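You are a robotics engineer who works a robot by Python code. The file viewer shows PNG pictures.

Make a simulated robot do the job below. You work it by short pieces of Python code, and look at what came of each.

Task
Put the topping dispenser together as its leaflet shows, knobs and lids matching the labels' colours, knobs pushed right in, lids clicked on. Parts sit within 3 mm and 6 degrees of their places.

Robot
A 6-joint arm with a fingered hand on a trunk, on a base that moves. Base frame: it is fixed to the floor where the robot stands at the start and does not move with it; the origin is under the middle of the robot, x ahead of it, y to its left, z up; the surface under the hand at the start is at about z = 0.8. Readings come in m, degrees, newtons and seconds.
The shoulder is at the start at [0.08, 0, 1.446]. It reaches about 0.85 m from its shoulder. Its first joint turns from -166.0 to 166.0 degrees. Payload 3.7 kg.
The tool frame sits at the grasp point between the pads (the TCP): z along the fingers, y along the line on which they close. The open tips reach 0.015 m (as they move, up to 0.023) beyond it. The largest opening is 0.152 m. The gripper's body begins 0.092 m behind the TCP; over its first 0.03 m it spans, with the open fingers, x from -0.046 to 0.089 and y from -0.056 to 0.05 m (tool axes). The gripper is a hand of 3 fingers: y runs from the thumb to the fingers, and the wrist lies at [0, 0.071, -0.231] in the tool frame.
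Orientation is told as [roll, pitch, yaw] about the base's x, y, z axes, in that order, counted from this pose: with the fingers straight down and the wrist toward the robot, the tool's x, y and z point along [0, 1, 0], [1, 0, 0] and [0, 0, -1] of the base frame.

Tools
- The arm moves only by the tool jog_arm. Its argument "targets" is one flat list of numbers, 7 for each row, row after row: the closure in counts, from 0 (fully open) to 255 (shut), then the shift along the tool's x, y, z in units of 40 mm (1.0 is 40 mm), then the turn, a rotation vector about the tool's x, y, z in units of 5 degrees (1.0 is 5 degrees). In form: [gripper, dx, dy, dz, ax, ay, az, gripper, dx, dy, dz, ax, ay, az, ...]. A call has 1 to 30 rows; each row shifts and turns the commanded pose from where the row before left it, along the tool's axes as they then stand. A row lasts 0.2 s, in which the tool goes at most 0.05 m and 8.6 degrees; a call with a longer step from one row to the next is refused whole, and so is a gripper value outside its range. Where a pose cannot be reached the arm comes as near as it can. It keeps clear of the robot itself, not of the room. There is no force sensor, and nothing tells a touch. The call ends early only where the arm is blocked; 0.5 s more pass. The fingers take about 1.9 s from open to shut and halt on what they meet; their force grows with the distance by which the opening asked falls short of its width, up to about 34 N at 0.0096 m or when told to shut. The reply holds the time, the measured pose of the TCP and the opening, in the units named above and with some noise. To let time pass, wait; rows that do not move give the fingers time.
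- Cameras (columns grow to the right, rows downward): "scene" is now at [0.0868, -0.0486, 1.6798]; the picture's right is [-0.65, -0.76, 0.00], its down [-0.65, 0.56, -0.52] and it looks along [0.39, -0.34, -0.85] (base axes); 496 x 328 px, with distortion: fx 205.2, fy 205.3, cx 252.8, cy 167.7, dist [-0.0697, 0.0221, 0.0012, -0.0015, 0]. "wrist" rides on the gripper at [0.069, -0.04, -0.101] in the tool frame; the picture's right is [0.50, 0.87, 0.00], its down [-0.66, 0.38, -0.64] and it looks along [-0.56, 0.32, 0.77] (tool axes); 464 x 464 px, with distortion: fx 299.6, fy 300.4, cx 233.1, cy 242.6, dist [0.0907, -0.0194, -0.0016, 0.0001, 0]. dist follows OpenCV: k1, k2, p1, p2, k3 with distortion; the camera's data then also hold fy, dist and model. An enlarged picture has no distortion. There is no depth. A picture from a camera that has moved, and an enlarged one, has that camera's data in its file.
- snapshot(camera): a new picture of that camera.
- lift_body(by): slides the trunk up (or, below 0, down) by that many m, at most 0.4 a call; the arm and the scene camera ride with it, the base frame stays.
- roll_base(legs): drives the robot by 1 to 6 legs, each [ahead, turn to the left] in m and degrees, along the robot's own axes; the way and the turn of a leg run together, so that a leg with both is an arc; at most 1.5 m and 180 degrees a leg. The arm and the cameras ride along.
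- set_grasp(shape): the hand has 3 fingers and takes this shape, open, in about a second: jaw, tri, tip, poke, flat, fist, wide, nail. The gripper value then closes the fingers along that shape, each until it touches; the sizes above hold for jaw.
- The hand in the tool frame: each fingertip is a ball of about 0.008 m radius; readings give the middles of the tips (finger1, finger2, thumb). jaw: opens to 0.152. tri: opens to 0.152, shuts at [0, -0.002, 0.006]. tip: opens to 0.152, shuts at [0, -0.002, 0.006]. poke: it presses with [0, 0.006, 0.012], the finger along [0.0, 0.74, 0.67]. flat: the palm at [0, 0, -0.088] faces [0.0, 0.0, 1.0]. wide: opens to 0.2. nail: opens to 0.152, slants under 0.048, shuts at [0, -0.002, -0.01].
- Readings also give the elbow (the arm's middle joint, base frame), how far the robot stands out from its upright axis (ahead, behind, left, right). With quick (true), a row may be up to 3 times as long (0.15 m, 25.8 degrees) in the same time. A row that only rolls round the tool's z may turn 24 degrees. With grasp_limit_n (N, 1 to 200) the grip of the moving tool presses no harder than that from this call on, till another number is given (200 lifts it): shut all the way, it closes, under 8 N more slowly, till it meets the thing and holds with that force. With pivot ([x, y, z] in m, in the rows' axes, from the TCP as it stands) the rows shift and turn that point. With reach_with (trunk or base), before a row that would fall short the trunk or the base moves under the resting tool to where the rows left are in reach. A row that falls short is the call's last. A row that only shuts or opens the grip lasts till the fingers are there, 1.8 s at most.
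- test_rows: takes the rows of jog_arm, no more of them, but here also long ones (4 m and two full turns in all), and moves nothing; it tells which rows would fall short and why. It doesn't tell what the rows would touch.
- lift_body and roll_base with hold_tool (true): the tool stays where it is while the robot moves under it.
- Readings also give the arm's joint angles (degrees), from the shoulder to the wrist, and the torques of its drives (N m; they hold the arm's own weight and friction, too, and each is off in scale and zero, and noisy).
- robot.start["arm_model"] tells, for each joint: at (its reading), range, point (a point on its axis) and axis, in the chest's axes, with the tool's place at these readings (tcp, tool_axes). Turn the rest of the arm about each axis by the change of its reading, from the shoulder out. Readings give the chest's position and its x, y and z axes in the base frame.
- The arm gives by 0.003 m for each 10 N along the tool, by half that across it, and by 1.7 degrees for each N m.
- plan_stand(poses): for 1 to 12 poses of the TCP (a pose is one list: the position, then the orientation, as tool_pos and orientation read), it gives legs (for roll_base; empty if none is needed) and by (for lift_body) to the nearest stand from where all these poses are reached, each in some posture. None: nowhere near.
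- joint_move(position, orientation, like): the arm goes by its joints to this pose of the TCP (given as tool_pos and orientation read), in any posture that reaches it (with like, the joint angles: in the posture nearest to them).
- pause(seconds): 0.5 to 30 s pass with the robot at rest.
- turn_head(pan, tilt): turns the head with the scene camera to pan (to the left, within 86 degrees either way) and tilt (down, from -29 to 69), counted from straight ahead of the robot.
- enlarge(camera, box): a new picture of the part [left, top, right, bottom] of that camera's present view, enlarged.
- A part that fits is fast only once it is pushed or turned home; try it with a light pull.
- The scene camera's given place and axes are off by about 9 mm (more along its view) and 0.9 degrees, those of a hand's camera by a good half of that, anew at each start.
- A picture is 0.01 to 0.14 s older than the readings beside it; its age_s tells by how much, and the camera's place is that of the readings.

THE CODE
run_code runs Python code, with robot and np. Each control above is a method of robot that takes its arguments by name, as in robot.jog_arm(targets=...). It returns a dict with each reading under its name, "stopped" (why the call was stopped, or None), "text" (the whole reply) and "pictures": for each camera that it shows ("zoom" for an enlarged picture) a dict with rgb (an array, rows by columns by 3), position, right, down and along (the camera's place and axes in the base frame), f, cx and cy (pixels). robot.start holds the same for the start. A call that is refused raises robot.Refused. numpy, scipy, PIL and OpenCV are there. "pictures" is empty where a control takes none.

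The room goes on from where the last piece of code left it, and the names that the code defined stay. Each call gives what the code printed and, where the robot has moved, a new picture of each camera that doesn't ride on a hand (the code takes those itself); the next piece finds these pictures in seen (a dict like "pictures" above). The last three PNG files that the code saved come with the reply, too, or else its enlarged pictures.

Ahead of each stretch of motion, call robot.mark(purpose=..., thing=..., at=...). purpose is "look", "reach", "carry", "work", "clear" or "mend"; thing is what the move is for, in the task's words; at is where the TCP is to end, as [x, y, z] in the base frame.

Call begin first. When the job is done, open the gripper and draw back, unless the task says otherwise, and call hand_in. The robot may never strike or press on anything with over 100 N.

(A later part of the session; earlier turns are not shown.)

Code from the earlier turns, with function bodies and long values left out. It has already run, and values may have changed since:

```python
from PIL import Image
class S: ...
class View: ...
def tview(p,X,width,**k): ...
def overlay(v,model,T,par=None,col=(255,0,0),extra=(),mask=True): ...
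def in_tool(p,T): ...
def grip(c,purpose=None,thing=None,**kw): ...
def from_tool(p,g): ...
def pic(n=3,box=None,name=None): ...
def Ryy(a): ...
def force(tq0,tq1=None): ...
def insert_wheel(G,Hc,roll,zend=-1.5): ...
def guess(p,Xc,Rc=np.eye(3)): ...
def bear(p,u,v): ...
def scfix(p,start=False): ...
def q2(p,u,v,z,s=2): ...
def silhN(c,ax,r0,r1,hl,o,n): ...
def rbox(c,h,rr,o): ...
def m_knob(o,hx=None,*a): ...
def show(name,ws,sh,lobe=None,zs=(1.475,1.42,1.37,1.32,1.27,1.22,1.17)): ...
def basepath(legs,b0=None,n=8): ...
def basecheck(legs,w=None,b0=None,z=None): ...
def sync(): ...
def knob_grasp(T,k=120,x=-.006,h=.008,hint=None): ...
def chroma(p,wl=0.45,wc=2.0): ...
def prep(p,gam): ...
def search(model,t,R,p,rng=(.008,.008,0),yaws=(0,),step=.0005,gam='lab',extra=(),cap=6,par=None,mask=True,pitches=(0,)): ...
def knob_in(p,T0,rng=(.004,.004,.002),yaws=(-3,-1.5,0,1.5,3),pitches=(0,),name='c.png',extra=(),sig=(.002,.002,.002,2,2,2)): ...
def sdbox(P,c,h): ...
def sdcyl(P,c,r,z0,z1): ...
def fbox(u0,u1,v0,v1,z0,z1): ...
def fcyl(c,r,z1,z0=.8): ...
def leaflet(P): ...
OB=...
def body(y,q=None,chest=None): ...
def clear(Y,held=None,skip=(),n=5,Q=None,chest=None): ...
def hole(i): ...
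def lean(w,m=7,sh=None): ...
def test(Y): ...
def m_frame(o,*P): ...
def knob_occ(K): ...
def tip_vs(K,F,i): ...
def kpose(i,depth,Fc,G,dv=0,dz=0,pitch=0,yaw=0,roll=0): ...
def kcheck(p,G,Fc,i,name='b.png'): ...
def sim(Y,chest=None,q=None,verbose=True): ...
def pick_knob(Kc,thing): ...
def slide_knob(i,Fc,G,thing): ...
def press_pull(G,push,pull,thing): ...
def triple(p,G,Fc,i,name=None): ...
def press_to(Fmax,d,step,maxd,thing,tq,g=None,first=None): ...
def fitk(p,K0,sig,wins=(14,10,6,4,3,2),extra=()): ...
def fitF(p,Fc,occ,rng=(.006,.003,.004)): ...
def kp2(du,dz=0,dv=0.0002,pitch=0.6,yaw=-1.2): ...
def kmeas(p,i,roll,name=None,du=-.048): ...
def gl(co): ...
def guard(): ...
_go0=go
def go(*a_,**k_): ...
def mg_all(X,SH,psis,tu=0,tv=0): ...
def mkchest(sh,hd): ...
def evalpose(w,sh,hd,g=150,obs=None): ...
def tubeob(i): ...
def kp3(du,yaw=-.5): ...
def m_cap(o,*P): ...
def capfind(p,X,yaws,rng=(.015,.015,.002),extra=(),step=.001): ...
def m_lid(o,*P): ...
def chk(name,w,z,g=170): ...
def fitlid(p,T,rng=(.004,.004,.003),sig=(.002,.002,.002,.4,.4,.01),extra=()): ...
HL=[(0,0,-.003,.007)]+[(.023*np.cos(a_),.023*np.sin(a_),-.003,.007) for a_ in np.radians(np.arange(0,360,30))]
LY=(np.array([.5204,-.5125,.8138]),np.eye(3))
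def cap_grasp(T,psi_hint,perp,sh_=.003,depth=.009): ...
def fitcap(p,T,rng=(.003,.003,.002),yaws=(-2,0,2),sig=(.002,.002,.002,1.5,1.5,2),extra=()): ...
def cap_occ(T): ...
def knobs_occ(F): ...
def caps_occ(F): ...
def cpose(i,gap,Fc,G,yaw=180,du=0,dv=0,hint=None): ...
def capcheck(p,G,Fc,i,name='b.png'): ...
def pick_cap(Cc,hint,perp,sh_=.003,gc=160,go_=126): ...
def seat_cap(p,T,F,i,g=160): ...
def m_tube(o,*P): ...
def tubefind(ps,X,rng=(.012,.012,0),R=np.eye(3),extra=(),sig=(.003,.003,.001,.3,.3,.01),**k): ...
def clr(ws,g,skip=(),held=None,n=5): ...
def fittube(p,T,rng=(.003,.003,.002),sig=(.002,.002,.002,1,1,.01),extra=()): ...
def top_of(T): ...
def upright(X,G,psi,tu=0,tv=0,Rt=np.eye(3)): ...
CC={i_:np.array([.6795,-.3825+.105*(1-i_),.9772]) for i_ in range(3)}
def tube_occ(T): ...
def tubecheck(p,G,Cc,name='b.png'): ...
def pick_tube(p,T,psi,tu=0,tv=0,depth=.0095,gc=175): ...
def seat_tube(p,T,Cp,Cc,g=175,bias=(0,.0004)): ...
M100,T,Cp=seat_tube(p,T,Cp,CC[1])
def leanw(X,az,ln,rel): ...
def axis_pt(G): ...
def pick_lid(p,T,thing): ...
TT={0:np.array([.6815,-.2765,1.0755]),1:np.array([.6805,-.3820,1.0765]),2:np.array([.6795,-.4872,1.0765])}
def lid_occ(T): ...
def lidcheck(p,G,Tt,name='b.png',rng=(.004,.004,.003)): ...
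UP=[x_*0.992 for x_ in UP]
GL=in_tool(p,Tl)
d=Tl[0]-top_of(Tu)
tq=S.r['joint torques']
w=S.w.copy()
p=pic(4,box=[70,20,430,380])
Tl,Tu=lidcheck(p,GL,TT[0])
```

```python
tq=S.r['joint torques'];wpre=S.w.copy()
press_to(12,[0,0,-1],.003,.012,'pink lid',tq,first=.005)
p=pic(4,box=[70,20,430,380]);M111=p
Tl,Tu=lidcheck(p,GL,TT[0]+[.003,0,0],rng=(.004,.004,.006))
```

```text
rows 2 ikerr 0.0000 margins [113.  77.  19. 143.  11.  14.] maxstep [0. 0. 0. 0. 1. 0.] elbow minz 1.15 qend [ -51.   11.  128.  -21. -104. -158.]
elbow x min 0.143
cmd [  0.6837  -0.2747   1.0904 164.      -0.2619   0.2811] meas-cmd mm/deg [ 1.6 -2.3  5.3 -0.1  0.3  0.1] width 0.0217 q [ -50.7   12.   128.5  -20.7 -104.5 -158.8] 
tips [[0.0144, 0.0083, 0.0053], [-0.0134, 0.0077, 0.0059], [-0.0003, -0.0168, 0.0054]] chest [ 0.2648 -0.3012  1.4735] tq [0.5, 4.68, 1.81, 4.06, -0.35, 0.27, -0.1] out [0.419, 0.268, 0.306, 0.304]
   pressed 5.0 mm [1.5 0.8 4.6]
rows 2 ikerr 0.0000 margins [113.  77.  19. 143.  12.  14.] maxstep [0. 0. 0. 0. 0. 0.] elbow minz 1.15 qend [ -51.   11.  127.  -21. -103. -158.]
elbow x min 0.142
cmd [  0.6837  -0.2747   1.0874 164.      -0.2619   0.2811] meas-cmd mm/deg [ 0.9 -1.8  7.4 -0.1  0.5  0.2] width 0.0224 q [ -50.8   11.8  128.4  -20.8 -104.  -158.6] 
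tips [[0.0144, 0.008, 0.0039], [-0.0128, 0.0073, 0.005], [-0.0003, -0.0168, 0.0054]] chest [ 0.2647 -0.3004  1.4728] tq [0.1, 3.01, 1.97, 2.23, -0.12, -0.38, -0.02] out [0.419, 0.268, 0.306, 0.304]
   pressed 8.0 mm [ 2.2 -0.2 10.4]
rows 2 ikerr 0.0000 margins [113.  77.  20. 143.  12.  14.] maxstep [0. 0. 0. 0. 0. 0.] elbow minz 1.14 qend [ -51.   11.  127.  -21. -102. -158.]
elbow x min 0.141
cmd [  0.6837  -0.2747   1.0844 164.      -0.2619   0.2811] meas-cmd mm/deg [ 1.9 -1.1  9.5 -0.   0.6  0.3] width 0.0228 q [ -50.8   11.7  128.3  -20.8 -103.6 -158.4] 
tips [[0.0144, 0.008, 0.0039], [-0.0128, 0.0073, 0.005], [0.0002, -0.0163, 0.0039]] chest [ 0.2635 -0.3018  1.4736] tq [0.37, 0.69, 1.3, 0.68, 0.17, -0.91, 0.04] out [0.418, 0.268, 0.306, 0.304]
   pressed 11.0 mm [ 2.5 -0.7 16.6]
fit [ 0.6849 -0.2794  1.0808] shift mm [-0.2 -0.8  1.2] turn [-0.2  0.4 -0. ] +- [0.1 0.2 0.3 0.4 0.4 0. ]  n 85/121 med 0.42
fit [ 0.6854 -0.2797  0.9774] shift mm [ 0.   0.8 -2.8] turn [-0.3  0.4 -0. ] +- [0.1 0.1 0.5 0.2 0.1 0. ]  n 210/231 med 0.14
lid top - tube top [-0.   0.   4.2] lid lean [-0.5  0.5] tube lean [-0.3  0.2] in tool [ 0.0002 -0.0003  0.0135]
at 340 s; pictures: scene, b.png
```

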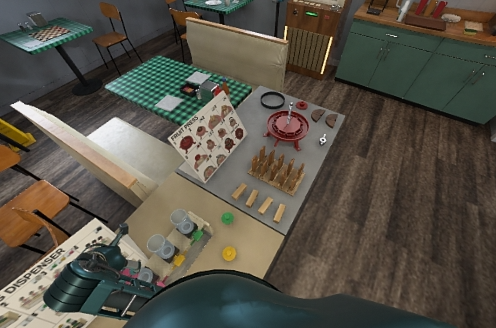

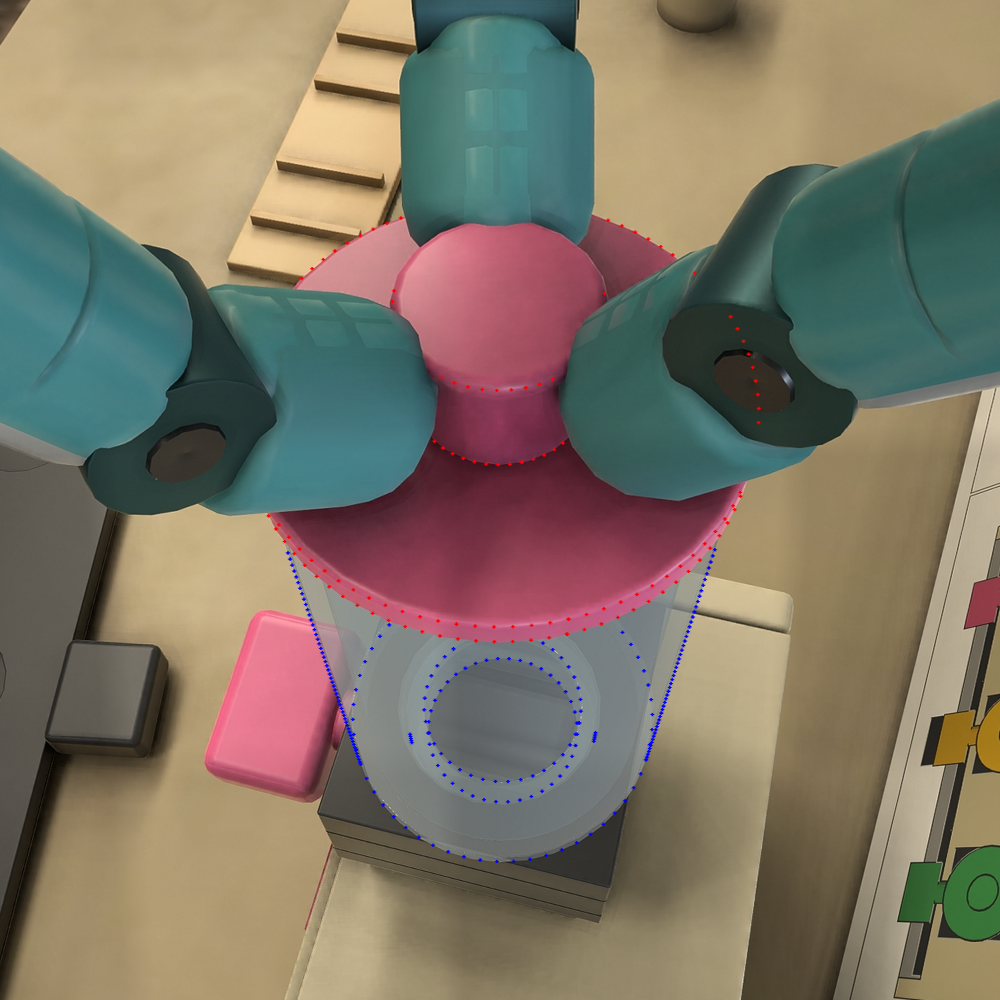

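```python
wup=wpre+[0,0,.0045,0,0,0]
go([np.r_[wup,236,.004]],'work','pink lid');print(force(tq))
p=pic(4,box=[70,20,430,380]);M112=p
chroma(p);Tl=fitlid(p,from_tool(p,GL),rng=(.002,.002,.002),sig=(.002,.002,.002,1.5,1.5,.01))
Tu=fittube(p,(Tl[0]-[0,0,UP[2]+.006],np.eye(3)),rng=(.003,.003,.005),sig=(.002,.002,.003,.6,.6,.01),extra=lid_occ(Tl))
Cp=fitcap(p,guess(p,CC[0]+[.003,0.005,0]),rng=(.005,.005,.004),yaws=(-1,0,1),sig=(.002,.002,.002,.3,.3,1),extra=lid_occ(Tl))
print('lid top - tube top',((Tl[0]-top_of(Tu))*1e3).round(1),'tube seat - cap',((Tu[0]-Cp[0])*1e3).round(1),'lid z',Tl[0])
Image.fromarray(np.hstack([np.asarray(tview(q_,np.array([0,0,.05]),0.11,size=800).im) for q_ in (M111,p)])).save('a.png')
```

```text
rows 6 ikerr 0.0000 margins [113.  77.  19. 143.  10.  13.] maxstep [0. 0. 0. 0. 1. 0.] elbow minz 1.15 qend [ -51.   13.  128.  -21. -105. -159.]
elbow x min 0.141
cmd [  0.6837  -0.2747   1.0999 164.      -0.2619   0.2811] meas-cmd mm/deg [ 1.7 -2.5  2.7 -0.  -0.   0.1] width 0.0218 q [ -50.8   12.9  129.   -21.  -106.  -159.3] 
tips [[0.0141, 0.008, 0.0057], [-0.0133, 0.0081, 0.0045], [0.0004, -0.0176, 0.0052]] chest [ 0.265  -0.3005  1.4723] tq [0.4, 8.03, 1.88, 5.14, -0.44, 1.02, 0.0] out [0.42, 0.268, 0.307, 0.304]
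[-0.6  0.3 -0.7]
fit [ 0.6836 -0.2782  1.0867] shift mm [ 0.2 -0.1  0. ] turn [-0.2 -0.1 -0. ] +- [0.1 0.2 0.3 0.4 0.4 0. ]  n 88/124 med 0.41
fit [ 0.6839 -0.2785  0.9829] shift mm [-0.3 -0.1  0.1] turn [-0.2 -0.1  0. ] +- [0.1 0.2 0.6 0.2 0.1 0. ]  n 198/229 med 0.13
fit [ 0.683  -0.278   0.9768] shift mm [-0.2  0.  -0.6] turn [ 0.  -0.   0.1] +- [0.1 0.1 0.5 0.2 0.3 0.2]  n 212/253 med 0.19
lid top - tube top [-0.1 -0.1  4.6] tube seat - cap [ 0.9 -0.5  6.1] lid z [ 0.6836 -0.2782  1.0867]
at 341 s; pictures: scene, a.png
```

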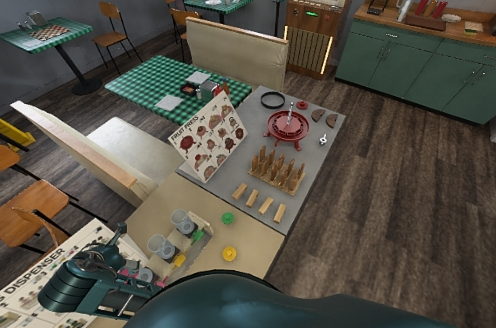

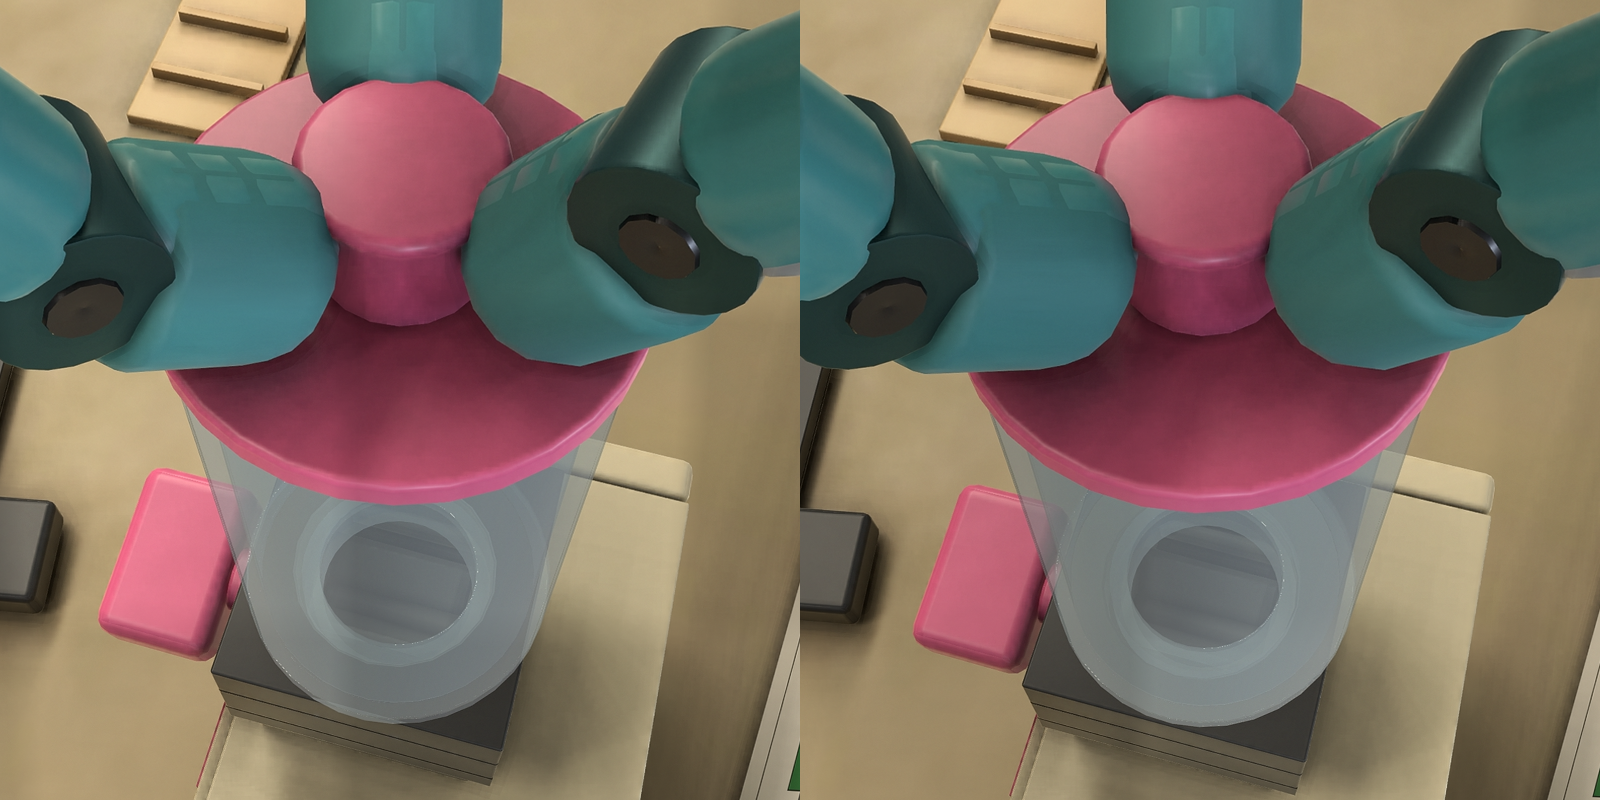

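```python
tq=S.r['joint torques']
go([np.r_[S.w+[-.0005,.0003,-.0085,0,0,0],236,.003]],'work','pink lid');print(force(tq))
def stackcheck(p,i,name='a.png'):
    chroma(p);Tl=fitlid(p,from_tool(p,GL),rng=(.003,.003,.004),sig=(.002,.002,.002,1.5,1.5,.01))
    Tu=fittube(p,(Tl[0]-[0,0,UP[2]+.005],np.eye(3)),rng=(.003,.003,.005),sig=(.002,.002,.003,.6,.6,.01),extra=lid_occ(Tl))
    Cp=fitcap(p,(Tl[0]-[0,0,UP[2]+.007],np.eye(3)),rng=(.004,.004,.006),yaws=(-1,0,1),sig=(.002,.002,.002,.3,.3,1),extra=lid_occ(Tl))
    print('lid top - tube top',((Tl[0]-top_of(Tu))*1e3).round(1),'tube seat - cap',((Tu[0]-Cp[0])*1e3).round(1),'lid',Tl[0],'tube lean',np.degrees(Tu[1][:2,2]).round(1))
    overlay(overlay(overlay(View(p,Tl[0]-[0,0,.03],0.13,size=800),m_lid,Tl),m_tube,Tu,col=(0,0,255),extra=lid_occ(Tl)),m_cap,Cp,col=(0,255,0),extra=lid_occ(Tl)).save(name);return Tl,Tu,Cp
p=pic(3,box=[70,20,430,380]);Tl,Tu,Cp=stackcheck(p,0)
if (Tu[0]-Cp[0])[2]<.0015:
    grip(196,'clear','pink lid')
    p=pic(3,box=[70,20,430,380]);M113=p;stackcheck(p,0)
```

```text
rows 5 ikerr 0.0000 margins [113.  78.  18. 143.   9.  13.] maxstep [0. 0. 0. 0. 1. 0.] elbow minz 1.15 qend [ -51.   12.  128.  -21. -104. -158.]
elbow x min 0.144
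cmd [  0.6832  -0.2744   1.0914 164.      -0.2619   0.2811] meas-cmd mm/deg [ 2.3 -0.9  3.6 -0.1  0.   0.3] width 0.0218 q [ -50.8   12.1  128.5  -20.8 -104.6 -158.7] 
tips [[0.0141, 0.008, 0.0057], [-0.0133, 0.0081, 0.0045], [0.0004, -0.0176, 0.0052]] chest [ 0.2645 -0.3003  1.4725] tq [0.26, 5.7, 1.97, 4.32, -0.52, 0.34, -0.01] out [0.419, 0.268, 0.307, 0.304]
[ 1.9 -0.1  3.7]
fit [ 0.6834 -0.2782  1.0811] shift mm [-0.2 -0.5  0.4] turn [ 0.  -0.1 -0. ] +- [0.1 0.2 0.4 0.5 0.5 0. ]  n 98/120 med 0.39
fit [ 0.6839 -0.2781  0.9777] shift mm [ 0.   0.3 -0.6] turn [ 0.  -0.2 -0. ] +- [0.1 0.2 0.8 0.2 0.1 0. ]  n 202/228 med 0.12
fit [ 0.6831 -0.278   0.9762] shift mm [0.1 0.1 0.3] turn [ 0. -0. -0.] +- [0.1 0.1 0.6 0.2 0.3 0.2]  n 202/248 med 0.37
lid top - tube top [-0.1 -0.1  4.3] tube seat - cap [ 0.9 -0.1  1.4] lid [ 0.6834 -0.2782  1.0811] tube lean [-0.2 -0. ]
cmd [  0.6832  -0.2744   1.0914 164.      -0.2619   0.2811] meas-cmd mm/deg [ 1.4 -3.1  3.1 -0.1  0.1  0.1] width 0.034 q [ -50.8   11.9  128.4  -20.8 -104.4 -158.7] 
tips [[0.0202, 0.0121, 0.0057], [-0.022, 0.013, 0.0062], [-0.0003, -0.0257, 0.0056]] chest [ 0.2649 -0.3005  1.4724] tq [0.07, 7.27, 1.48, 5.23, -0.42, 0.8, -0.01] out [0.419, 0.268, 0.307, 0.304]
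fit [ 0.6849 -0.2771  1.0819] shift mm [ 0.1 -0.4  0.7] turn [-0.  -0.1 -0. ] +- [0.1 0.2 0.4 0.5 0.4 0. ]  n 128/159 med 0.23
fit [ 0.6856 -0.2774  0.9783] shift mm [ 0.2 -0.1  0. ] turn [-0.1 -0.3  0. ] +- [0.1 0.2 0.8 0.2 0.1 0. ]  n 201/232 med 0.12
fit [ 0.6846 -0.2776  0.9783] shift mm [0.2 0.  0.2] turn [ 0.1 -0.1 -0.1] +- [0.1 0.1 0.6 0.2 0.3 0.2]  n 182/250 med 0.38
lid top - tube top [-0.1  0.1  4.4] tube seat - cap [ 0.9  0.1 -0. ] lid [ 0.6849 -0.2771  1.0819] tube lean [-0.3  0.1]
at 344 s; pictures: scene, a.png
```

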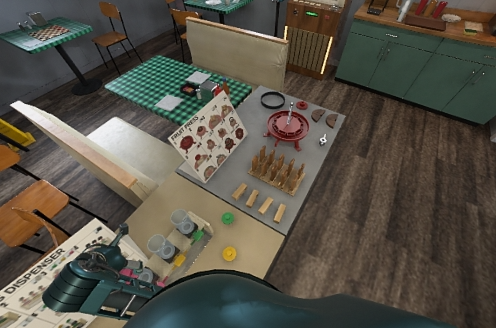

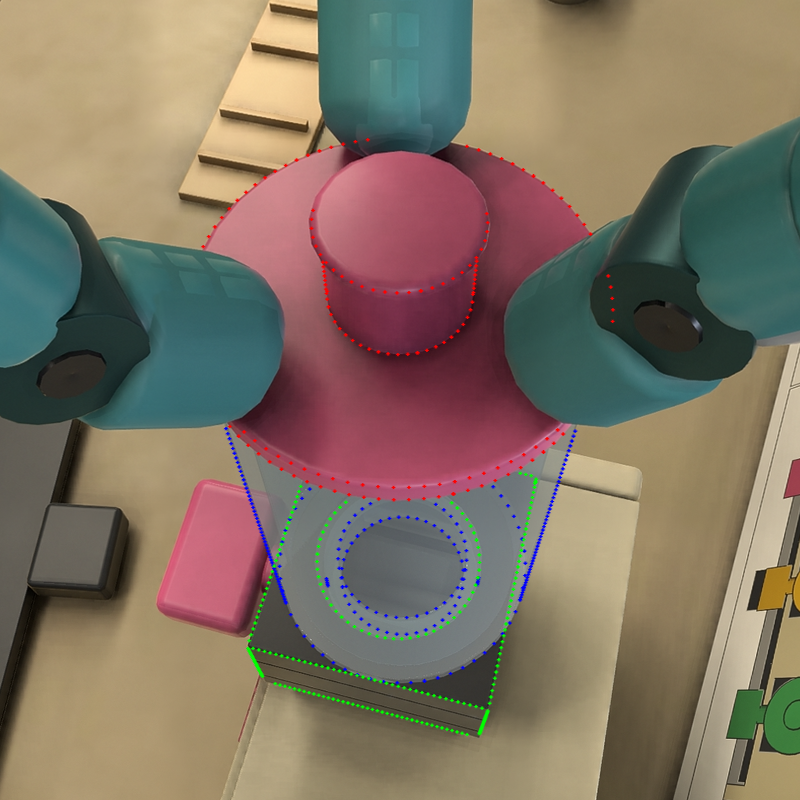

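```python
OB['t0']=fcyl([.6835,-.2772],.029,1.082);OB['n0']=fcyl([.6835,-.2772],.011,1.098)
w=S.w.copy()
wp=[np.r_[w+[0,0,.022,0,0,0],196,.02],np.r_[w+[-.012,-.004,.034,-2,3,0],196,.02],np.r_[0.615,-0.33,1.108,148,9,0,194,.04],np.r_[0.555,-0.44,0.99,124,5,-2,190,.05],np.r_[0.523,-0.505,.89,108,0,0,188,.04],np.r_[.519,-.5125,.862,106,0,0,188,.02]]
Y=go(wp,'reach','yellow lid',dry=True);clear(Y,n=7)
```

```text
rows 15 ikerr 0.0000 margins [112.  45.   0. 133.   6.  13.] maxstep [7. 7. 7. 3. 7. 5.] elbow minz 1.13 qend [  -3.  -17.  105.  -30.  -61. -128.]
elbow x min -0.004
clear: ['t0/finger -6@0', 'n0/finger 4@2', 't1/finger 16@6', 'lidY/finger 17@15', 't2/finger 37@8', 'table/finger 42@15', 'k2/finger 44@13']
at 344 s; pictures: none, as the robot has not moved
```

```python
wp=[np.r_[w+[0,0,.024,0,0,0],196,.02],np.r_[w+[-.002,-.014,.034,-3,1,0],196,.02],np.r_[0.66,-0.38,1.118,146,4,0,194,.04],np.r_[0.595,-0.475,1.085,124,4,-2,192,.04],np.r_[0.545,-0.51,0.98,112,2,-1,190,.05],np.r_[0.521,-0.512,.89,107,0,0,188,.04],np.r_[.519,-.5125,.862,106,0,0,188,.02]]
Y=go(wp,'reach','yellow lid',dry=True);clear(Y[1:],n=7)
```

```text
rows 16 ikerr 0.0000 margins [113.  49.   5. 134.   5.  12.] maxstep [6. 5. 7. 2. 8. 4.] elbow minz 1.13 qend [  -3.  -17.  105.  -30.  -61. -128.]
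elbow x min 0.013
clear: ['t0/finger -1@0', 'n0/finger 4@0', 'lidY/finger 17@15', 't1/finger 18@6', 't2/finger 19@7', 'k2/finger 39@12', 'table/finger 42@15']
at 344 s; pictures: none, as the robot has not moved
```

```python
go(wp,'reach','yellow lid')
p=chroma(pic(3));M114=p
T=fitlid(p,LY,rng=(.008,.008,.003))
M115,T,GL=pick_lid(p,T,'yellow lid')
```

```text
rows 16 ikerr 0.0000 margins [113.  49.   5. 134.   5.  12.] maxstep [6. 5. 7. 2. 8. 4.] elbow minz 1.13 qend [  -3.  -17.  105.  -30.  -61. -128.]
elbow x min 0.013
cmd [  0.519   -0.5125   0.862  106.       0.       0.    ] meas-cmd mm/deg [ 1.6 -2.6  2.3  0.3  0.2  0.2] width 0.0387 q [  -2.5  -16.6  105.3  -29.7  -60.5 -129.2] 
tips [[0.0242, 0.0144, 0.0062], [-0.0247, 0.0137, 0.0058], [0.0002, -0.0285, 0.0057]] chest [ 0.2648 -0.3006  1.4724] tq [-0.05, 1.0, 1.34, 6.34, -0.73, 0.71, 0.05] out [0.392, 0.268, 0.304, 0.304]
fit [ 0.5231 -0.513   0.8131] shift mm [ 0.2 -0.2  0.2] turn [-0.1  0.   0. ] +- [0.2 0.2 0.4 0.3 0.3 0. ]  n 165/180 med 0.23
rows 4 ikerr 0.0000 margins [159.  49.  44. 130.  55.  45.] maxstep [1. 1. 3. 1. 2. 3.] elbow minz 1.13 qend [  -5.  -15.   96.  -34.  -55. -122.]
elbow x min 0.015
cmd [  0.5228  -0.5081   0.8267 106.       0.       0.    ] meas-cmd mm/deg [ 0.2 -1.7  0.9  0.3  0.2  0.2] width 0.0365 q [  -4.6  -15.2   96.1  -33.2  -54.9 -122.2] 
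tips [[0.0227, 0.0131, 0.0063], [-0.0233, 0.0131, 0.0054], [-0.0006, -0.0274, 0.0059]] chest [ 0.2648 -0.3006  1.4724] tq [0.36, 2.02, 1.93, 5.79, -0.65, 0.72, 0.05] out [0.391, 0.268, 0.304, 0.304]
fit [ 0.5232 -0.5113  0.8121] shift mm [ 0.1  0.1 -0.4] turn [-0.1 -0.   0. ] +- [0.2 0.2 0.3 0.3 0.3 0. ]  n 154/166 med 0.24
in tool [ 0.0003 -0.0018  0.0153]
cmd [  0.5228  -0.5081   0.8267 106.       0.       0.    ] meas-cmd mm/deg [ 0.1 -1.9  0.9  0.3  0.1  0.1] width 0.0209 q [  -4.6  -15.2   96.1  -33.2  -54.9 -122.2] 
tips [[0.014, 0.0077, 0.0047], [-0.0141, 0.008, 0.0045], [0.0003, -0.0152, 0.0041]] chest [ 0.2649 -0.3006  1.4724] tq [-0.12, 1.41, 1.59, 6.2, -0.56, 0.64, 0.03] out [0.386, 0.268, 0.304, 0.304]
fit [ 0.5232 -0.5092  0.8145] shift mm [ 0.5 -0.1 -0.2] turn [ 1.  -0.7  0. ] +- [0.1 0.2 0.4 0.4 0.4 0. ]  n 100/125 med 0.40
in tool [-0.0005  0.0005  0.0129] [ 0.9092 -0.7651 -0.0125]
at 350 s; pictures: scene, b.png
```

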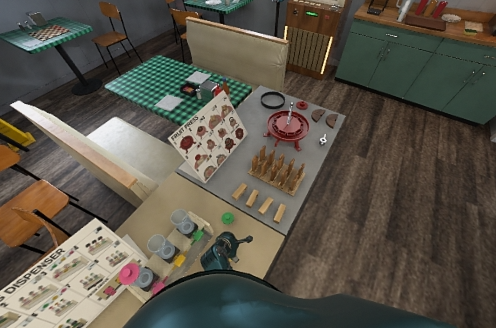

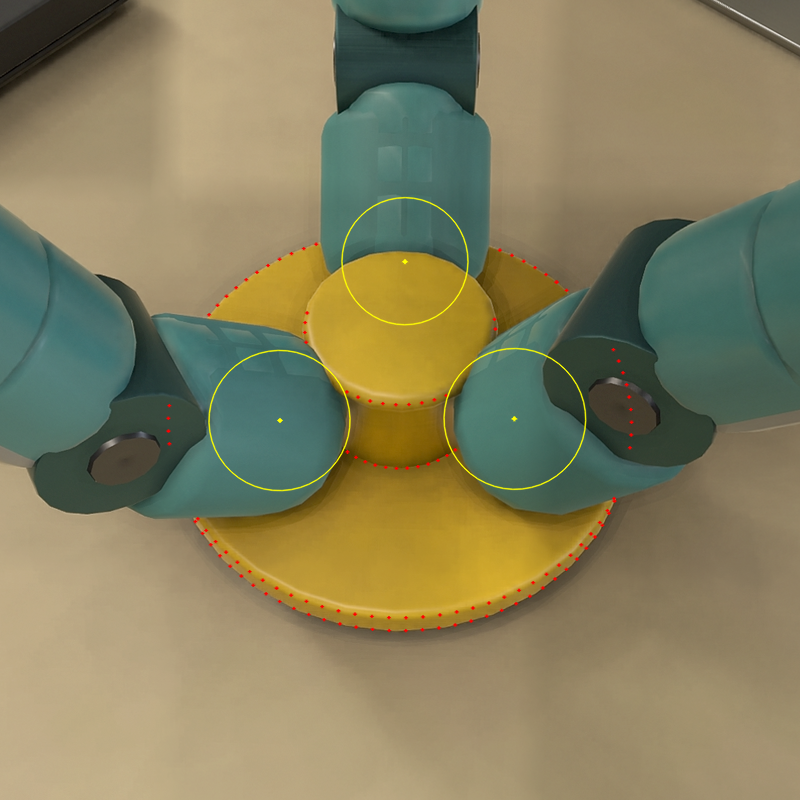

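```python
OB.pop('lidY')
wt=upright(TT[1]+[0.001,0.001,.0145],GL,146);print(wt)
w=S.w.copy()
wp=[np.r_[w+[0,0,.04,0,0,0],236,.03],np.r_[0.545,-0.505,0.985,112,2,-1,236,.05],np.r_[0.59,-0.48,1.10,124,5,-2,236,.045],np.r_[0.645,-0.42,1.122,138,4,0,236,.03],np.r_[wt+[-.003,-.006,.011,-1,1,0],236,.02],np.r_[wt,236,.006]]
Y=go(wp,'carry','yellow lid',dry=True);clear(Y,held=(GL,HL),skip=('table',),n=7)
```

```text
[  0.6816  -0.3814   1.1039 146.      -0.0417  -0.9896]
rows 16 ikerr 0.0000 margins [129.  49.   2. 131.   5.  12.] maxstep [ 4.  5. 10.  2.  8.  6.] elbow minz 1.13 qend [ -35.   12.  131.  -24. -107. -159.]
elbow x min 0.014
clear: ['t1/held 3@16', 't1/finger 11@16', 't2/held 22@9', 't2/finger 34@9', 'k2/finger 39@3', 't0/finger 43@16', 't0/held 46@16']
at 350 s; pictures: none, as the robot has not moved
```

```python
wp[1]=np.r_[0.55,-0.515,0.985,111,1,-1,236,.05];wp[2]=np.r_[0.598,-0.505,1.103,120,3,-2,236,.045];wp[3]=np.r_[0.655,-0.43,1.122,138,2.5,0,236,.03]
Y=go(wp,'carry','yellow lid',dry=True);clear(Y,held=(GL,HL),skip=('table',),n=5)
go(wp,'carry','yellow lid')
p=pic(4,box=[70,20,430,380]);M116=p
Tl,Tu=lidcheck(p,GL,TT[1],rng=(.005,.005,.004))
```

```text
rows 17 ikerr 0.0000 margins [129.  50.   6. 131.   5.  12.] maxstep [4. 6. 9. 2. 8. 6.] elbow minz 1.13 qend [ -35.   12.  131.  -24. -107. -159.]
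elbow x min 0.017
clear: ['t1/held 3@17', 't1/finger 11@17', 't2/held 14@9', 't2/finger 26@10', 'k2/finger 38@3']
rows 17 ikerr 0.0000 margins [129.  50.   6. 131.   5.  12.] maxstep [4. 6. 9. 2. 8. 6.] elbow minz 1.13 qend [ -35.   12.  131.  -24. -107. -159.]
elbow x min 0.017
cmd [  0.6816  -0.3814   1.1039 146.      -0.0417  -0.9896] meas-cmd mm/deg [ 1.5 -2.7  2.3 -0.1 -0.  -0. ] width 0.02 q [ -35.    12.4  130.5  -23.6 -106.9 -159.5] 
tips [[0.0135, 0.0082, 0.006], [-0.0141, 0.008, 0.0045], [0.0003, -0.0152, 0.0041]] chest [ 0.2651 -0.3005  1.4724] tq [0.89, 6.64, 1.58, 4.8, -0.4, 0.94, 0.02] out [0.457, 0.268, 0.304, 0.304]
fit [ 0.6825 -0.3834  1.0911] shift mm [-0.4 -0.3  0.4] turn [-0.9 -0.5  0. ] +- [0.1 0.2 0.3 0.4 0.3 0. ]  n 84/117 med 0.38
fit [ 0.6821 -0.3823  0.9771] shift mm [ 0.1  0.1 -0.7] turn [-0.2 -0.3  0. ] +- [0.1 0.1 0.4 0.1 0.1 0. ]  n 227/256 med 0.18
lid top - tube top [ 0.6 -1.6 14.8] lid lean [-0.3  1. ] tube lean [-0.1  0.3] in tool [-0.0006 -0.      0.0131]
at 354 s; pictures: scene, b.png
```

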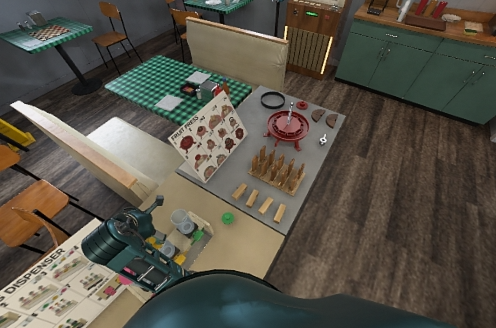

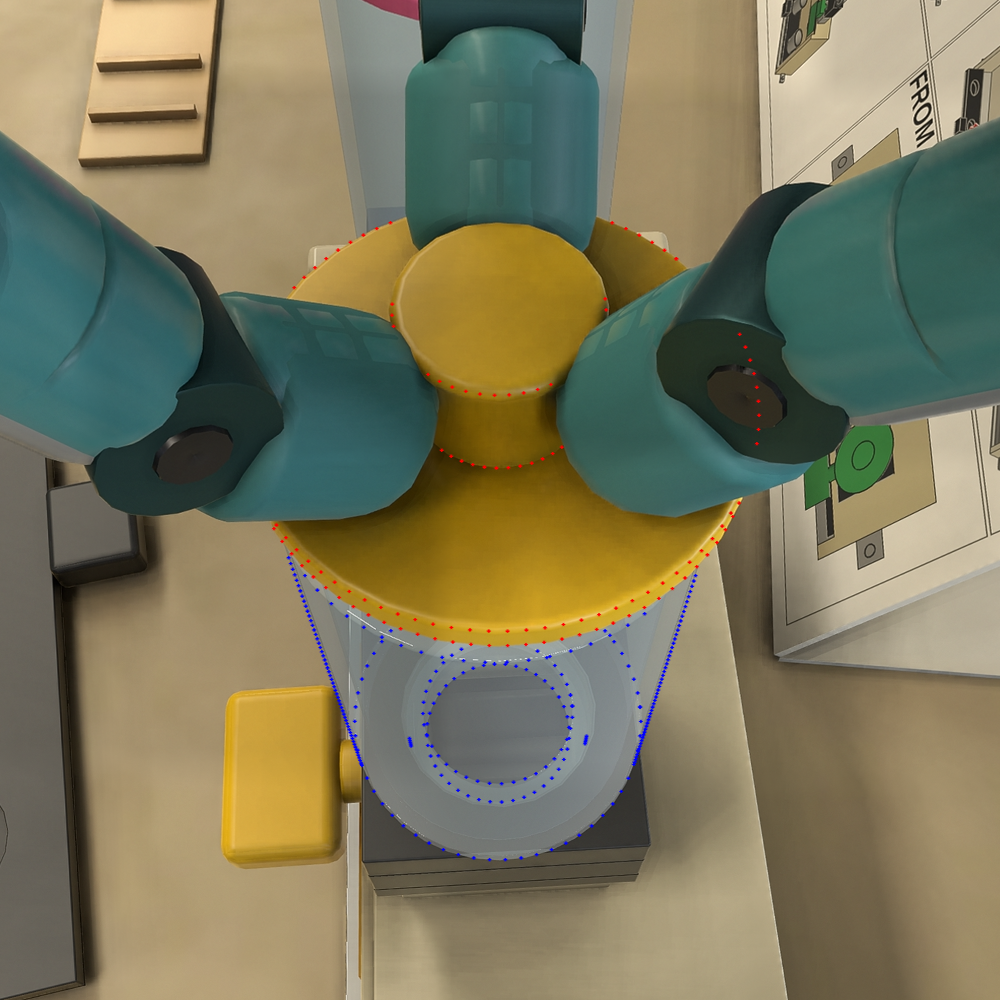

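```python
def enter_lid(p,Tl,Tu,Tt,thing):
    G=in_tool(p,Tl);d=Tl[0]-top_of(Tu);dl=np.degrees(Tl[1][:2,2]-Tu[1][:2,2])*.7;w=S.w.copy();tq=S.r['joint torques']
    c=np.r_[-d[:2]*.85-np.radians(dl)*.014]
    go([np.r_[w+np.r_[c,-(d[2]-.0112),0,dl],236,.0015],np.r_[w+np.r_[c,-(d[2]-.0062),0,dl],236,.002]],'carry',thing,blend=.3,wmax=.5);print(force(tq))
    p=pic(4,box=[70,20,430,380]);Tl,Tu=lidcheck(p,G,Tt,rng=(.005,.005,.004));return p,Tl,Tu
GL=in_tool(p,Tl)
M117,Tl,Tu=enter_lid(p,Tl,Tu,TT[1],'yellow lid')
```

```text
rows 6 ikerr 0.0000 margins [129.  77.  16. 140.   8.  13.] maxstep [0. 0. 0. 0. 0. 0.] elbow minz 1.14 qend [ -35.   11.  130.  -23. -105. -158.]
elbow x min 0.162
cmd [  0.6812  -0.3802   1.0953 146.      -0.1943  -0.4873] meas-cmd mm/deg [ 1.  -1.2  0.8  0.1 -0.3 -0. ] width 0.0198 q [ -35.    11.4  129.7  -23.  -105.5 -158.5] 
tips [[0.0135, 0.0082, 0.006], [-0.0141, 0.008, 0.0045], [0.0003, -0.0152, 0.0041]] chest [ 0.265  -0.3006  1.4724] tq [0.33, 6.16, 1.74, 5.75, -0.48, 0.88, 0.01] out [0.456, 0.268, 0.304, 0.304]
[ 1.4 -0.8 -2.4]
fit [ 0.6822 -0.3824  1.083 ] shift mm [-0.1 -0.2 -0.1] turn [-0.6  0.2 -0. ] +- [0.1 0.2 0.3 0.4 0.3 0. ]  n 85/117 med 0.40
fit [ 0.6827 -0.3827  0.9774] shift mm [ 0.5  0.1 -0.2] turn [-0.1 -0.3  0. ] +- [0.1 0.2 0.6 0.2 0.1 0. ]  n 210/230 med 0.13
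lid top - tube top [-0.2 -0.2  6.4] lid lean [-0.1  1.2] tube lean [-0.2  0.3] in tool [-0.0004 -0.0001  0.0131]
at 355 s; pictures: scene, b.png
```

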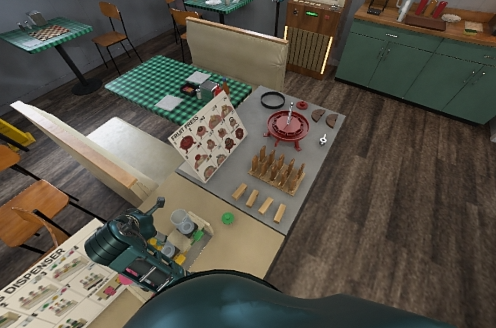

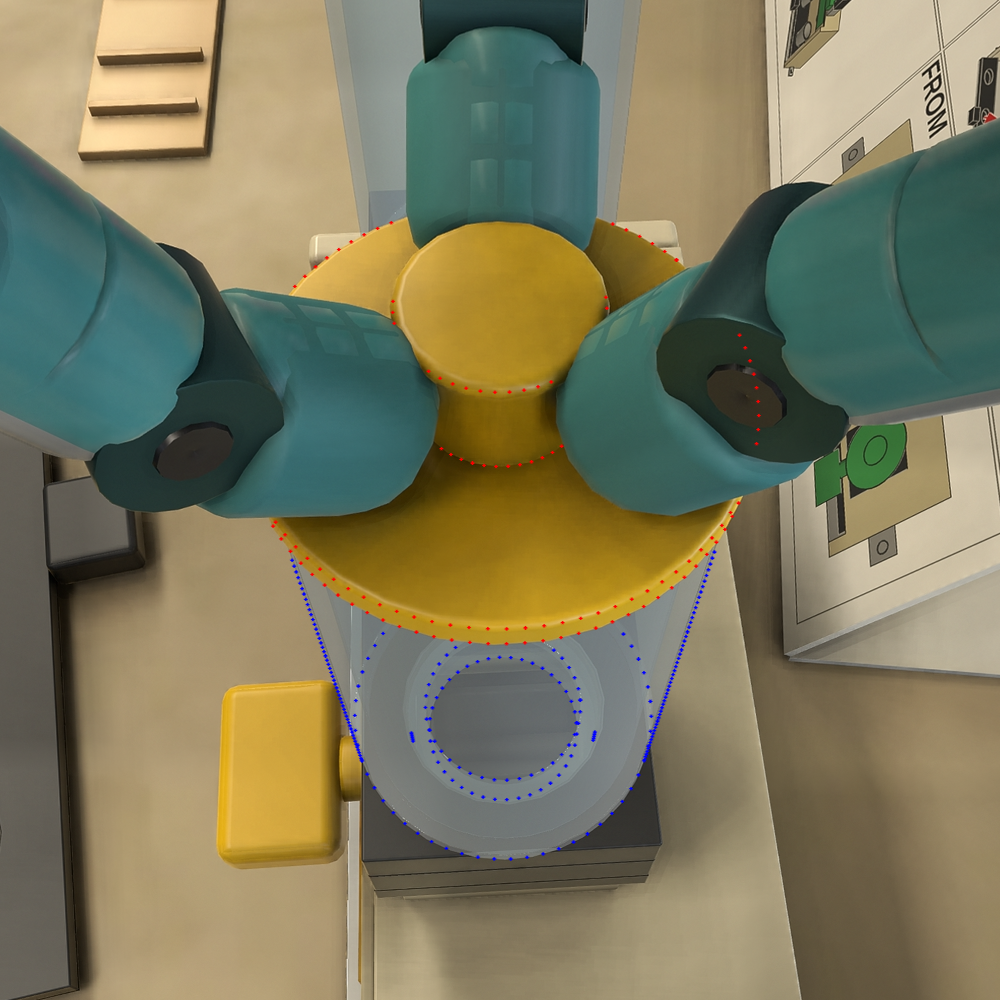

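```python
def press_lid(thing,i):
    tq=S.r['joint torques'];w=S.w.copy()
    go([np.r_[w+[0,0,-.0112,0,0,0],236,.0028]],'work',thing);print('press',force(tq))
    p=pic(3,box=[70,20,430,380]);stackcheck(p,i,'b.png')
    go([np.r_[w+[0,0,.0025,0,0,0],236,.004]],'work',thing);print('pull',force(tq))
    p=pic(3,box=[70,20,430,380]);return (p,)+stackcheck(p,i)
M118,Tl,Tu,Cp=press_lid('yellow lid',1)
```

```text
rows 6 ikerr 0.0000 margins [129.  76.  17. 141.  10.  14.] maxstep [0. 0. 0. 0. 1. 0.] elbow minz 1.14 qend [ -35.   10.  129.  -23. -103. -157.]
elbow x min 0.155
cmd [  0.6812  -0.3802   1.0841 146.      -0.1943  -0.4873] meas-cmd mm/deg [ 2.3 -1.4  8.7 -0.   0.4 -0. ] width 0.0203 q [ -34.8   10.7  129.3  -22.7 -104.1 -158. ] 
tips [[0.0143, 0.0081, 0.0047], [-0.0141, 0.008, 0.0045], [0.0003, -0.0152, 0.0041]] chest [ 0.264  -0.2994  1.4737] tq [0.33, 2.96, 1.34, 2.64, -0.4, -0.32, -0.09] out [0.455, 0.268, 0.304, 0.304]
press [1.7 0.1 9.7]
fit [ 0.6817 -0.3815  1.0815] shift mm [ 0.  -0.4  0.2] turn [-0.   0.5 -0. ] +- [0.1 0.2 0.4 0.5 0.4 0. ]  n 94/115 med 0.36
fit [ 0.6821 -0.3817  0.9781] shift mm [-0.1  0.   0.2] turn [-0.1 -0.2 -0. ] +- [0.1 0.2 0.8 0.2 0.1 0. ]  n 201/229 med 0.11
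fit [ 0.6823 -0.3807  0.9768] shift mm [ 0.3 -0.1  0.4] turn [ 0.1  0.  -0.5] +- [0.1 0.2 0.7 0.2 0.3 0.2]  n 189/240 med 0.43
lid top - tube top [-0.   0.1  4.2] tube seat - cap [-0.2 -1.   1.3] lid [ 0.6817 -0.3815  1.0815] tube lean [-0.2  0.1]
rows 6 ikerr 0.0000 margins [129.  76.  17. 141.   9.  14.] maxstep [0. 0. 0. 0. 1. 0.] elbow minz 1.14 qend [ -35.   11.  130.  -23. -106. -158.]
elbow x min 0.155
cmd [  0.6812  -0.3802   1.0978 146.      -0.1943  -0.4873] meas-cmd mm/deg [ 0.6 -2.6  2.5 -0.1 -0.2 -0.1] width 0.0201 q [ -34.8   11.8  129.8  -23.  -106.1 -158.8] 
tips [[0.0143, 0.0081, 0.0047], [-0.0141, 0.008, 0.0045], [0.0003, -0.0152, 0.0041]] chest [ 0.2651 -0.3011  1.4731] tq [0.3, 7.52, 1.37, 5.42, -0.57, 1.07, -0.02] out [0.456, 0.268, 0.304, 0.304]
pull [-1.   0.7 -0.6]
fit [ 0.6823 -0.3831  1.0858] shift mm [-0.1 -0.5  0.7] turn [-0.1  0.1 -0. ] +- [0.1 0.2 0.4 0.5 0.5 0. ]  n 91/115 med 0.31
fit [ 0.6825 -0.3835  0.9822] shift mm [-0.2 -0.1  0.7] turn [-0.1 -0.1 -0. ] +- [0.1 0.2 0.8 0.2 0.1 0. ]  n 205/229 med 0.13
fit [ 0.6825 -0.3828  0.9768] shift mm [0.  0.2 0.4] turn [ 0.1 -0.   0.1] +- [0.1 0.1 0.6 0.2 0.3 0.2]  n 203/245 med 0.23
lid top - tube top [-0.1  0.1  4.4] tube seat - cap [ 0.  -0.7  5.4] lid [ 0.6823 -0.3831  1.0858] tube lean [-0.1  0.1]
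at 359 s; pictures: scene, b.png, a.png
```

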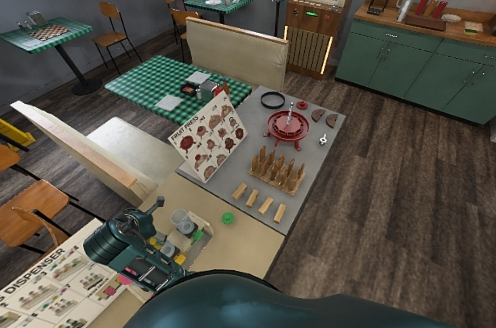

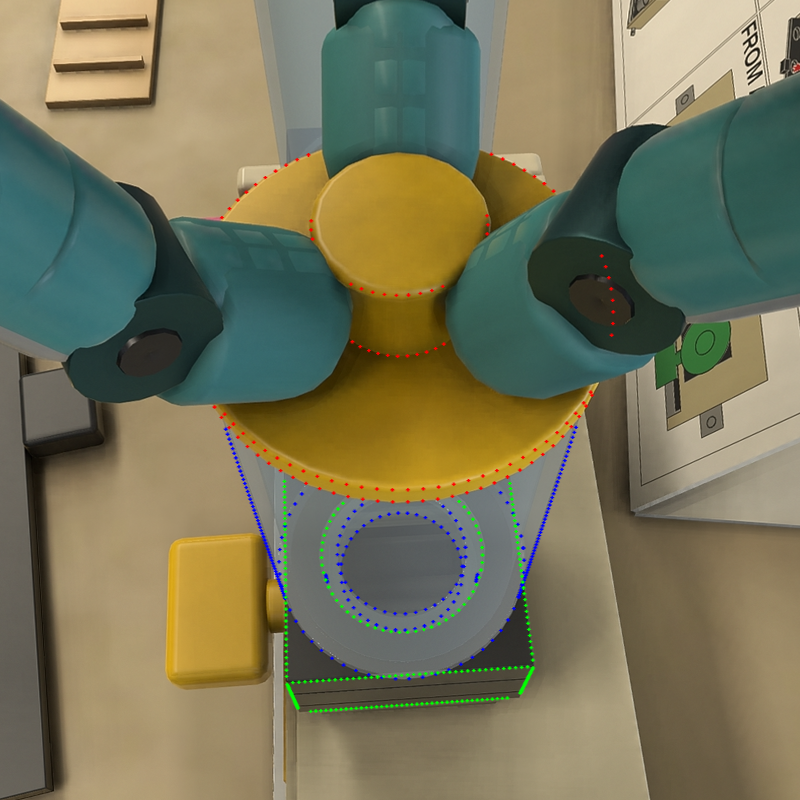

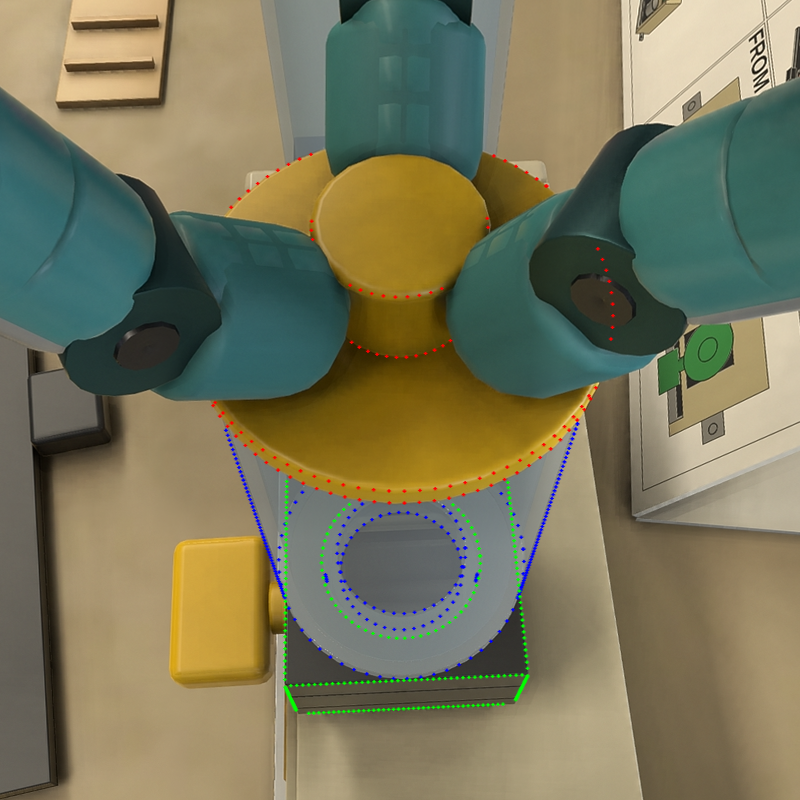

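```python
import inspect
go([np.r_[S.w+[0,.0004,-.007,0,0,0],236,.003]],'work','yellow lid')
p=pic(3,box=[70,20,430,380]);Tl,Tu,Cp=stackcheck(p,1)
print(TT)
```

```text
rows 5 ikerr 0.0000 margins [129.  76.  17. 141.   9.  14.] maxstep [0. 0. 0. 0. 1. 0.] elbow minz 1.14 qend [ -35.   10.  129.  -23. -104. -158.]
elbow x min 0.159
cmd [  0.6812  -0.3798   1.0908 146.      -0.1943  -0.4873] meas-cmd mm/deg [ 1.1 -2.3  2.4 -0.1 -0.1 -0.1] width 0.0202 q [ -34.9   11.   129.4  -22.9 -104.9 -158.2] 
tips [[0.0143, 0.0081, 0.0047], [-0.0141, 0.008, 0.0045], [0.0003, -0.0152, 0.0041]] chest [ 0.2646 -0.3013  1.4731] tq [-0.06, 6.38, 1.64, 4.51, -0.28, 0.7, -0.02] out [0.456, 0.268, 0.304, 0.304]
fit [ 0.6816 -0.3827  1.0804] shift mm [-0.1 -0.5  0.2] turn [-0.1  0.1 -0. ] +- [0.1 0.2 0.4 0.5 0.4 0. ]  n 91/115 med 0.30
fit [ 0.6819 -0.3833  0.9766] shift mm [-0.2 -0.4  1.2] turn [-0.2 -0.2 -0. ] +- [0.1 0.2 0.8 0.2 0.1 0. ]  n 209/230 med 0.15
fit [ 0.6824 -0.3826  0.9767] shift mm [-0.1 -0.1  0.1] turn [ 0.  -0.   0.1] +- [0.1 0.1 0.6 0.2 0.3 0.2]  n 187/240 med 0.26
lid top - tube top [-0.1  0.2  4.6] tube seat - cap [-0.5 -0.7 -0.1] lid [ 0.6816 -0.3827  1.0804] tube lean [-0.2  0.2]
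{0: array([ 0.6815, -0.2765,  1.0755]), 1: array([ 0.6805, -0.382 ,  1.0765]), 2: array([ 0.6795, -0.4872,  1.0765])}
at 360 s; pictures: scene, a.png
```

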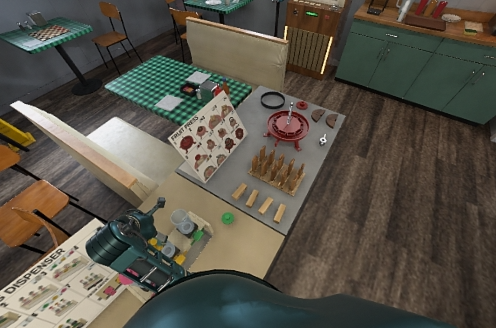

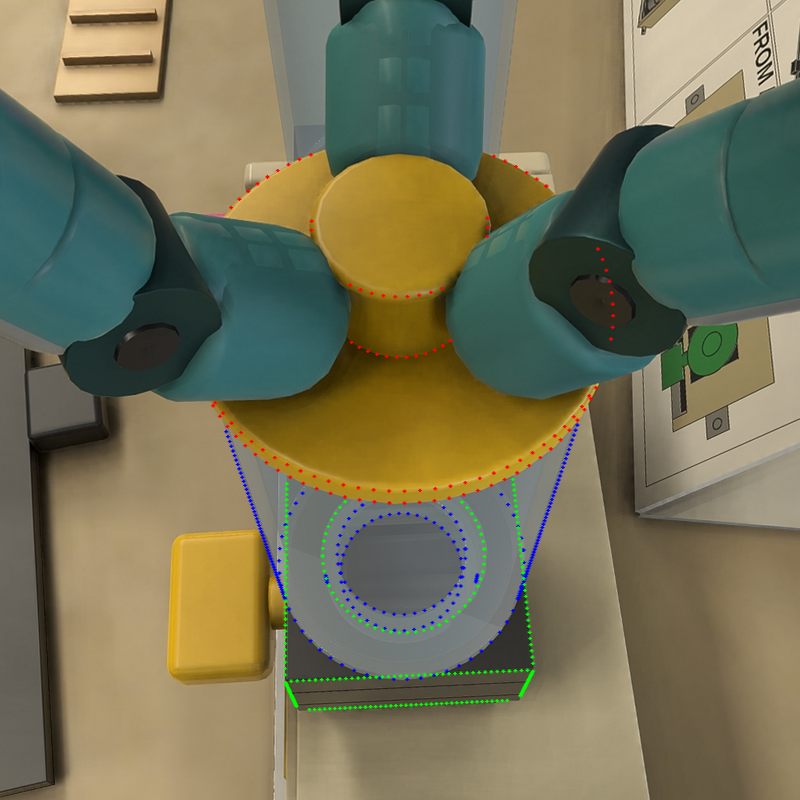

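```python
grip(196,'clear','yellow lid')
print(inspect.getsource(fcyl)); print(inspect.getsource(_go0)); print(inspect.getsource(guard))
OB['t1']=fcyl(0.6815,-0.3825,0.031,0.977,1.082) if False else OB['t1']
print(OB['t0'].__closure__ and [c.cell_contents for c in OB['t0'].__closure__], [c.cell_contents for c in OB['n0'].__closure__],[c.cell_contents for c in OB['t1'].__closure__],[c.cell_contents for c in OB['lidG'].__closure__])
```

```text
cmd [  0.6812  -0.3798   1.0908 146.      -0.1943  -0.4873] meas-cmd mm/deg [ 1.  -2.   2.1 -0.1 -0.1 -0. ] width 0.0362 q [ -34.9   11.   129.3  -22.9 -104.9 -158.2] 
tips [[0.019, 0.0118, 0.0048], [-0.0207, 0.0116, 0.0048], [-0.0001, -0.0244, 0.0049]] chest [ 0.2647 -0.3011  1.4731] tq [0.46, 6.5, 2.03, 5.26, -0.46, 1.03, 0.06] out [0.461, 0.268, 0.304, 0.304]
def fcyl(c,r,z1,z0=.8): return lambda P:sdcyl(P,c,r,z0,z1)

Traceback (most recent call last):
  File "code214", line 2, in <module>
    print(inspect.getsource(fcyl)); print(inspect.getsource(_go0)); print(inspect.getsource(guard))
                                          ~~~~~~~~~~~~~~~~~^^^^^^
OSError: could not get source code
at 362 s; pictures: scene
```

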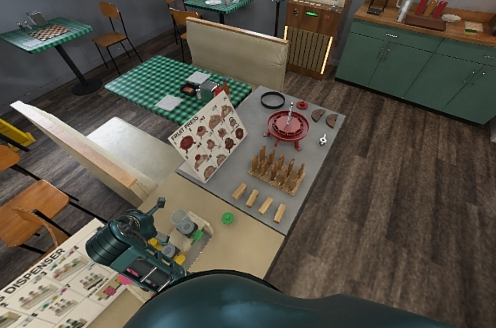

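```python
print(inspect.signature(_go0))
for k in ['t0','n0','t1','t2','lidG']: print(k,[c.cell_contents for c in OB[k].__closure__])
OB['t1']=fcyl((0.6815,-0.3825),0.031,1.082,0.977);OB['n1']=fcyl((0.6815,-0.3825),0.011,1.098,1.08)
w=S.w.copy()
wps=[np.r_[w+[0,0,.028,0,0,0],196,.012],[0.625,-0.46,1.125,135,0,0,192],[0.60,-0.60,1.04,116,0,0,188],[0.618,-0.637,0.92,106,0,0,188],[0.620,-0.638,0.862,105,0,0,188,.02]]
Y=go(wps,'reach','green lid',dry=True);clear(Y,skip=('n1',),n=8)
```

```text
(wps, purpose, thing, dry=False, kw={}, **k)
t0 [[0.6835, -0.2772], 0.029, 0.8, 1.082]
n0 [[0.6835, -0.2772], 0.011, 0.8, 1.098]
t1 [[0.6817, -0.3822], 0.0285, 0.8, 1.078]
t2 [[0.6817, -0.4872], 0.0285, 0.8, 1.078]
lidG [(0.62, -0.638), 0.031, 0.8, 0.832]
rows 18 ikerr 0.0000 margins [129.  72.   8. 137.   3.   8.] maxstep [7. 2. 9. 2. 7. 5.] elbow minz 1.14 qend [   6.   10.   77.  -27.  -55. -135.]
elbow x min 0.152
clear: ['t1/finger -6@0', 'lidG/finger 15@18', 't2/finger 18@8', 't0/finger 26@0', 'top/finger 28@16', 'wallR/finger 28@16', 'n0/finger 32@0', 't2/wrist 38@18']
at 362 s; pictures: none, as the robot has not moved
```

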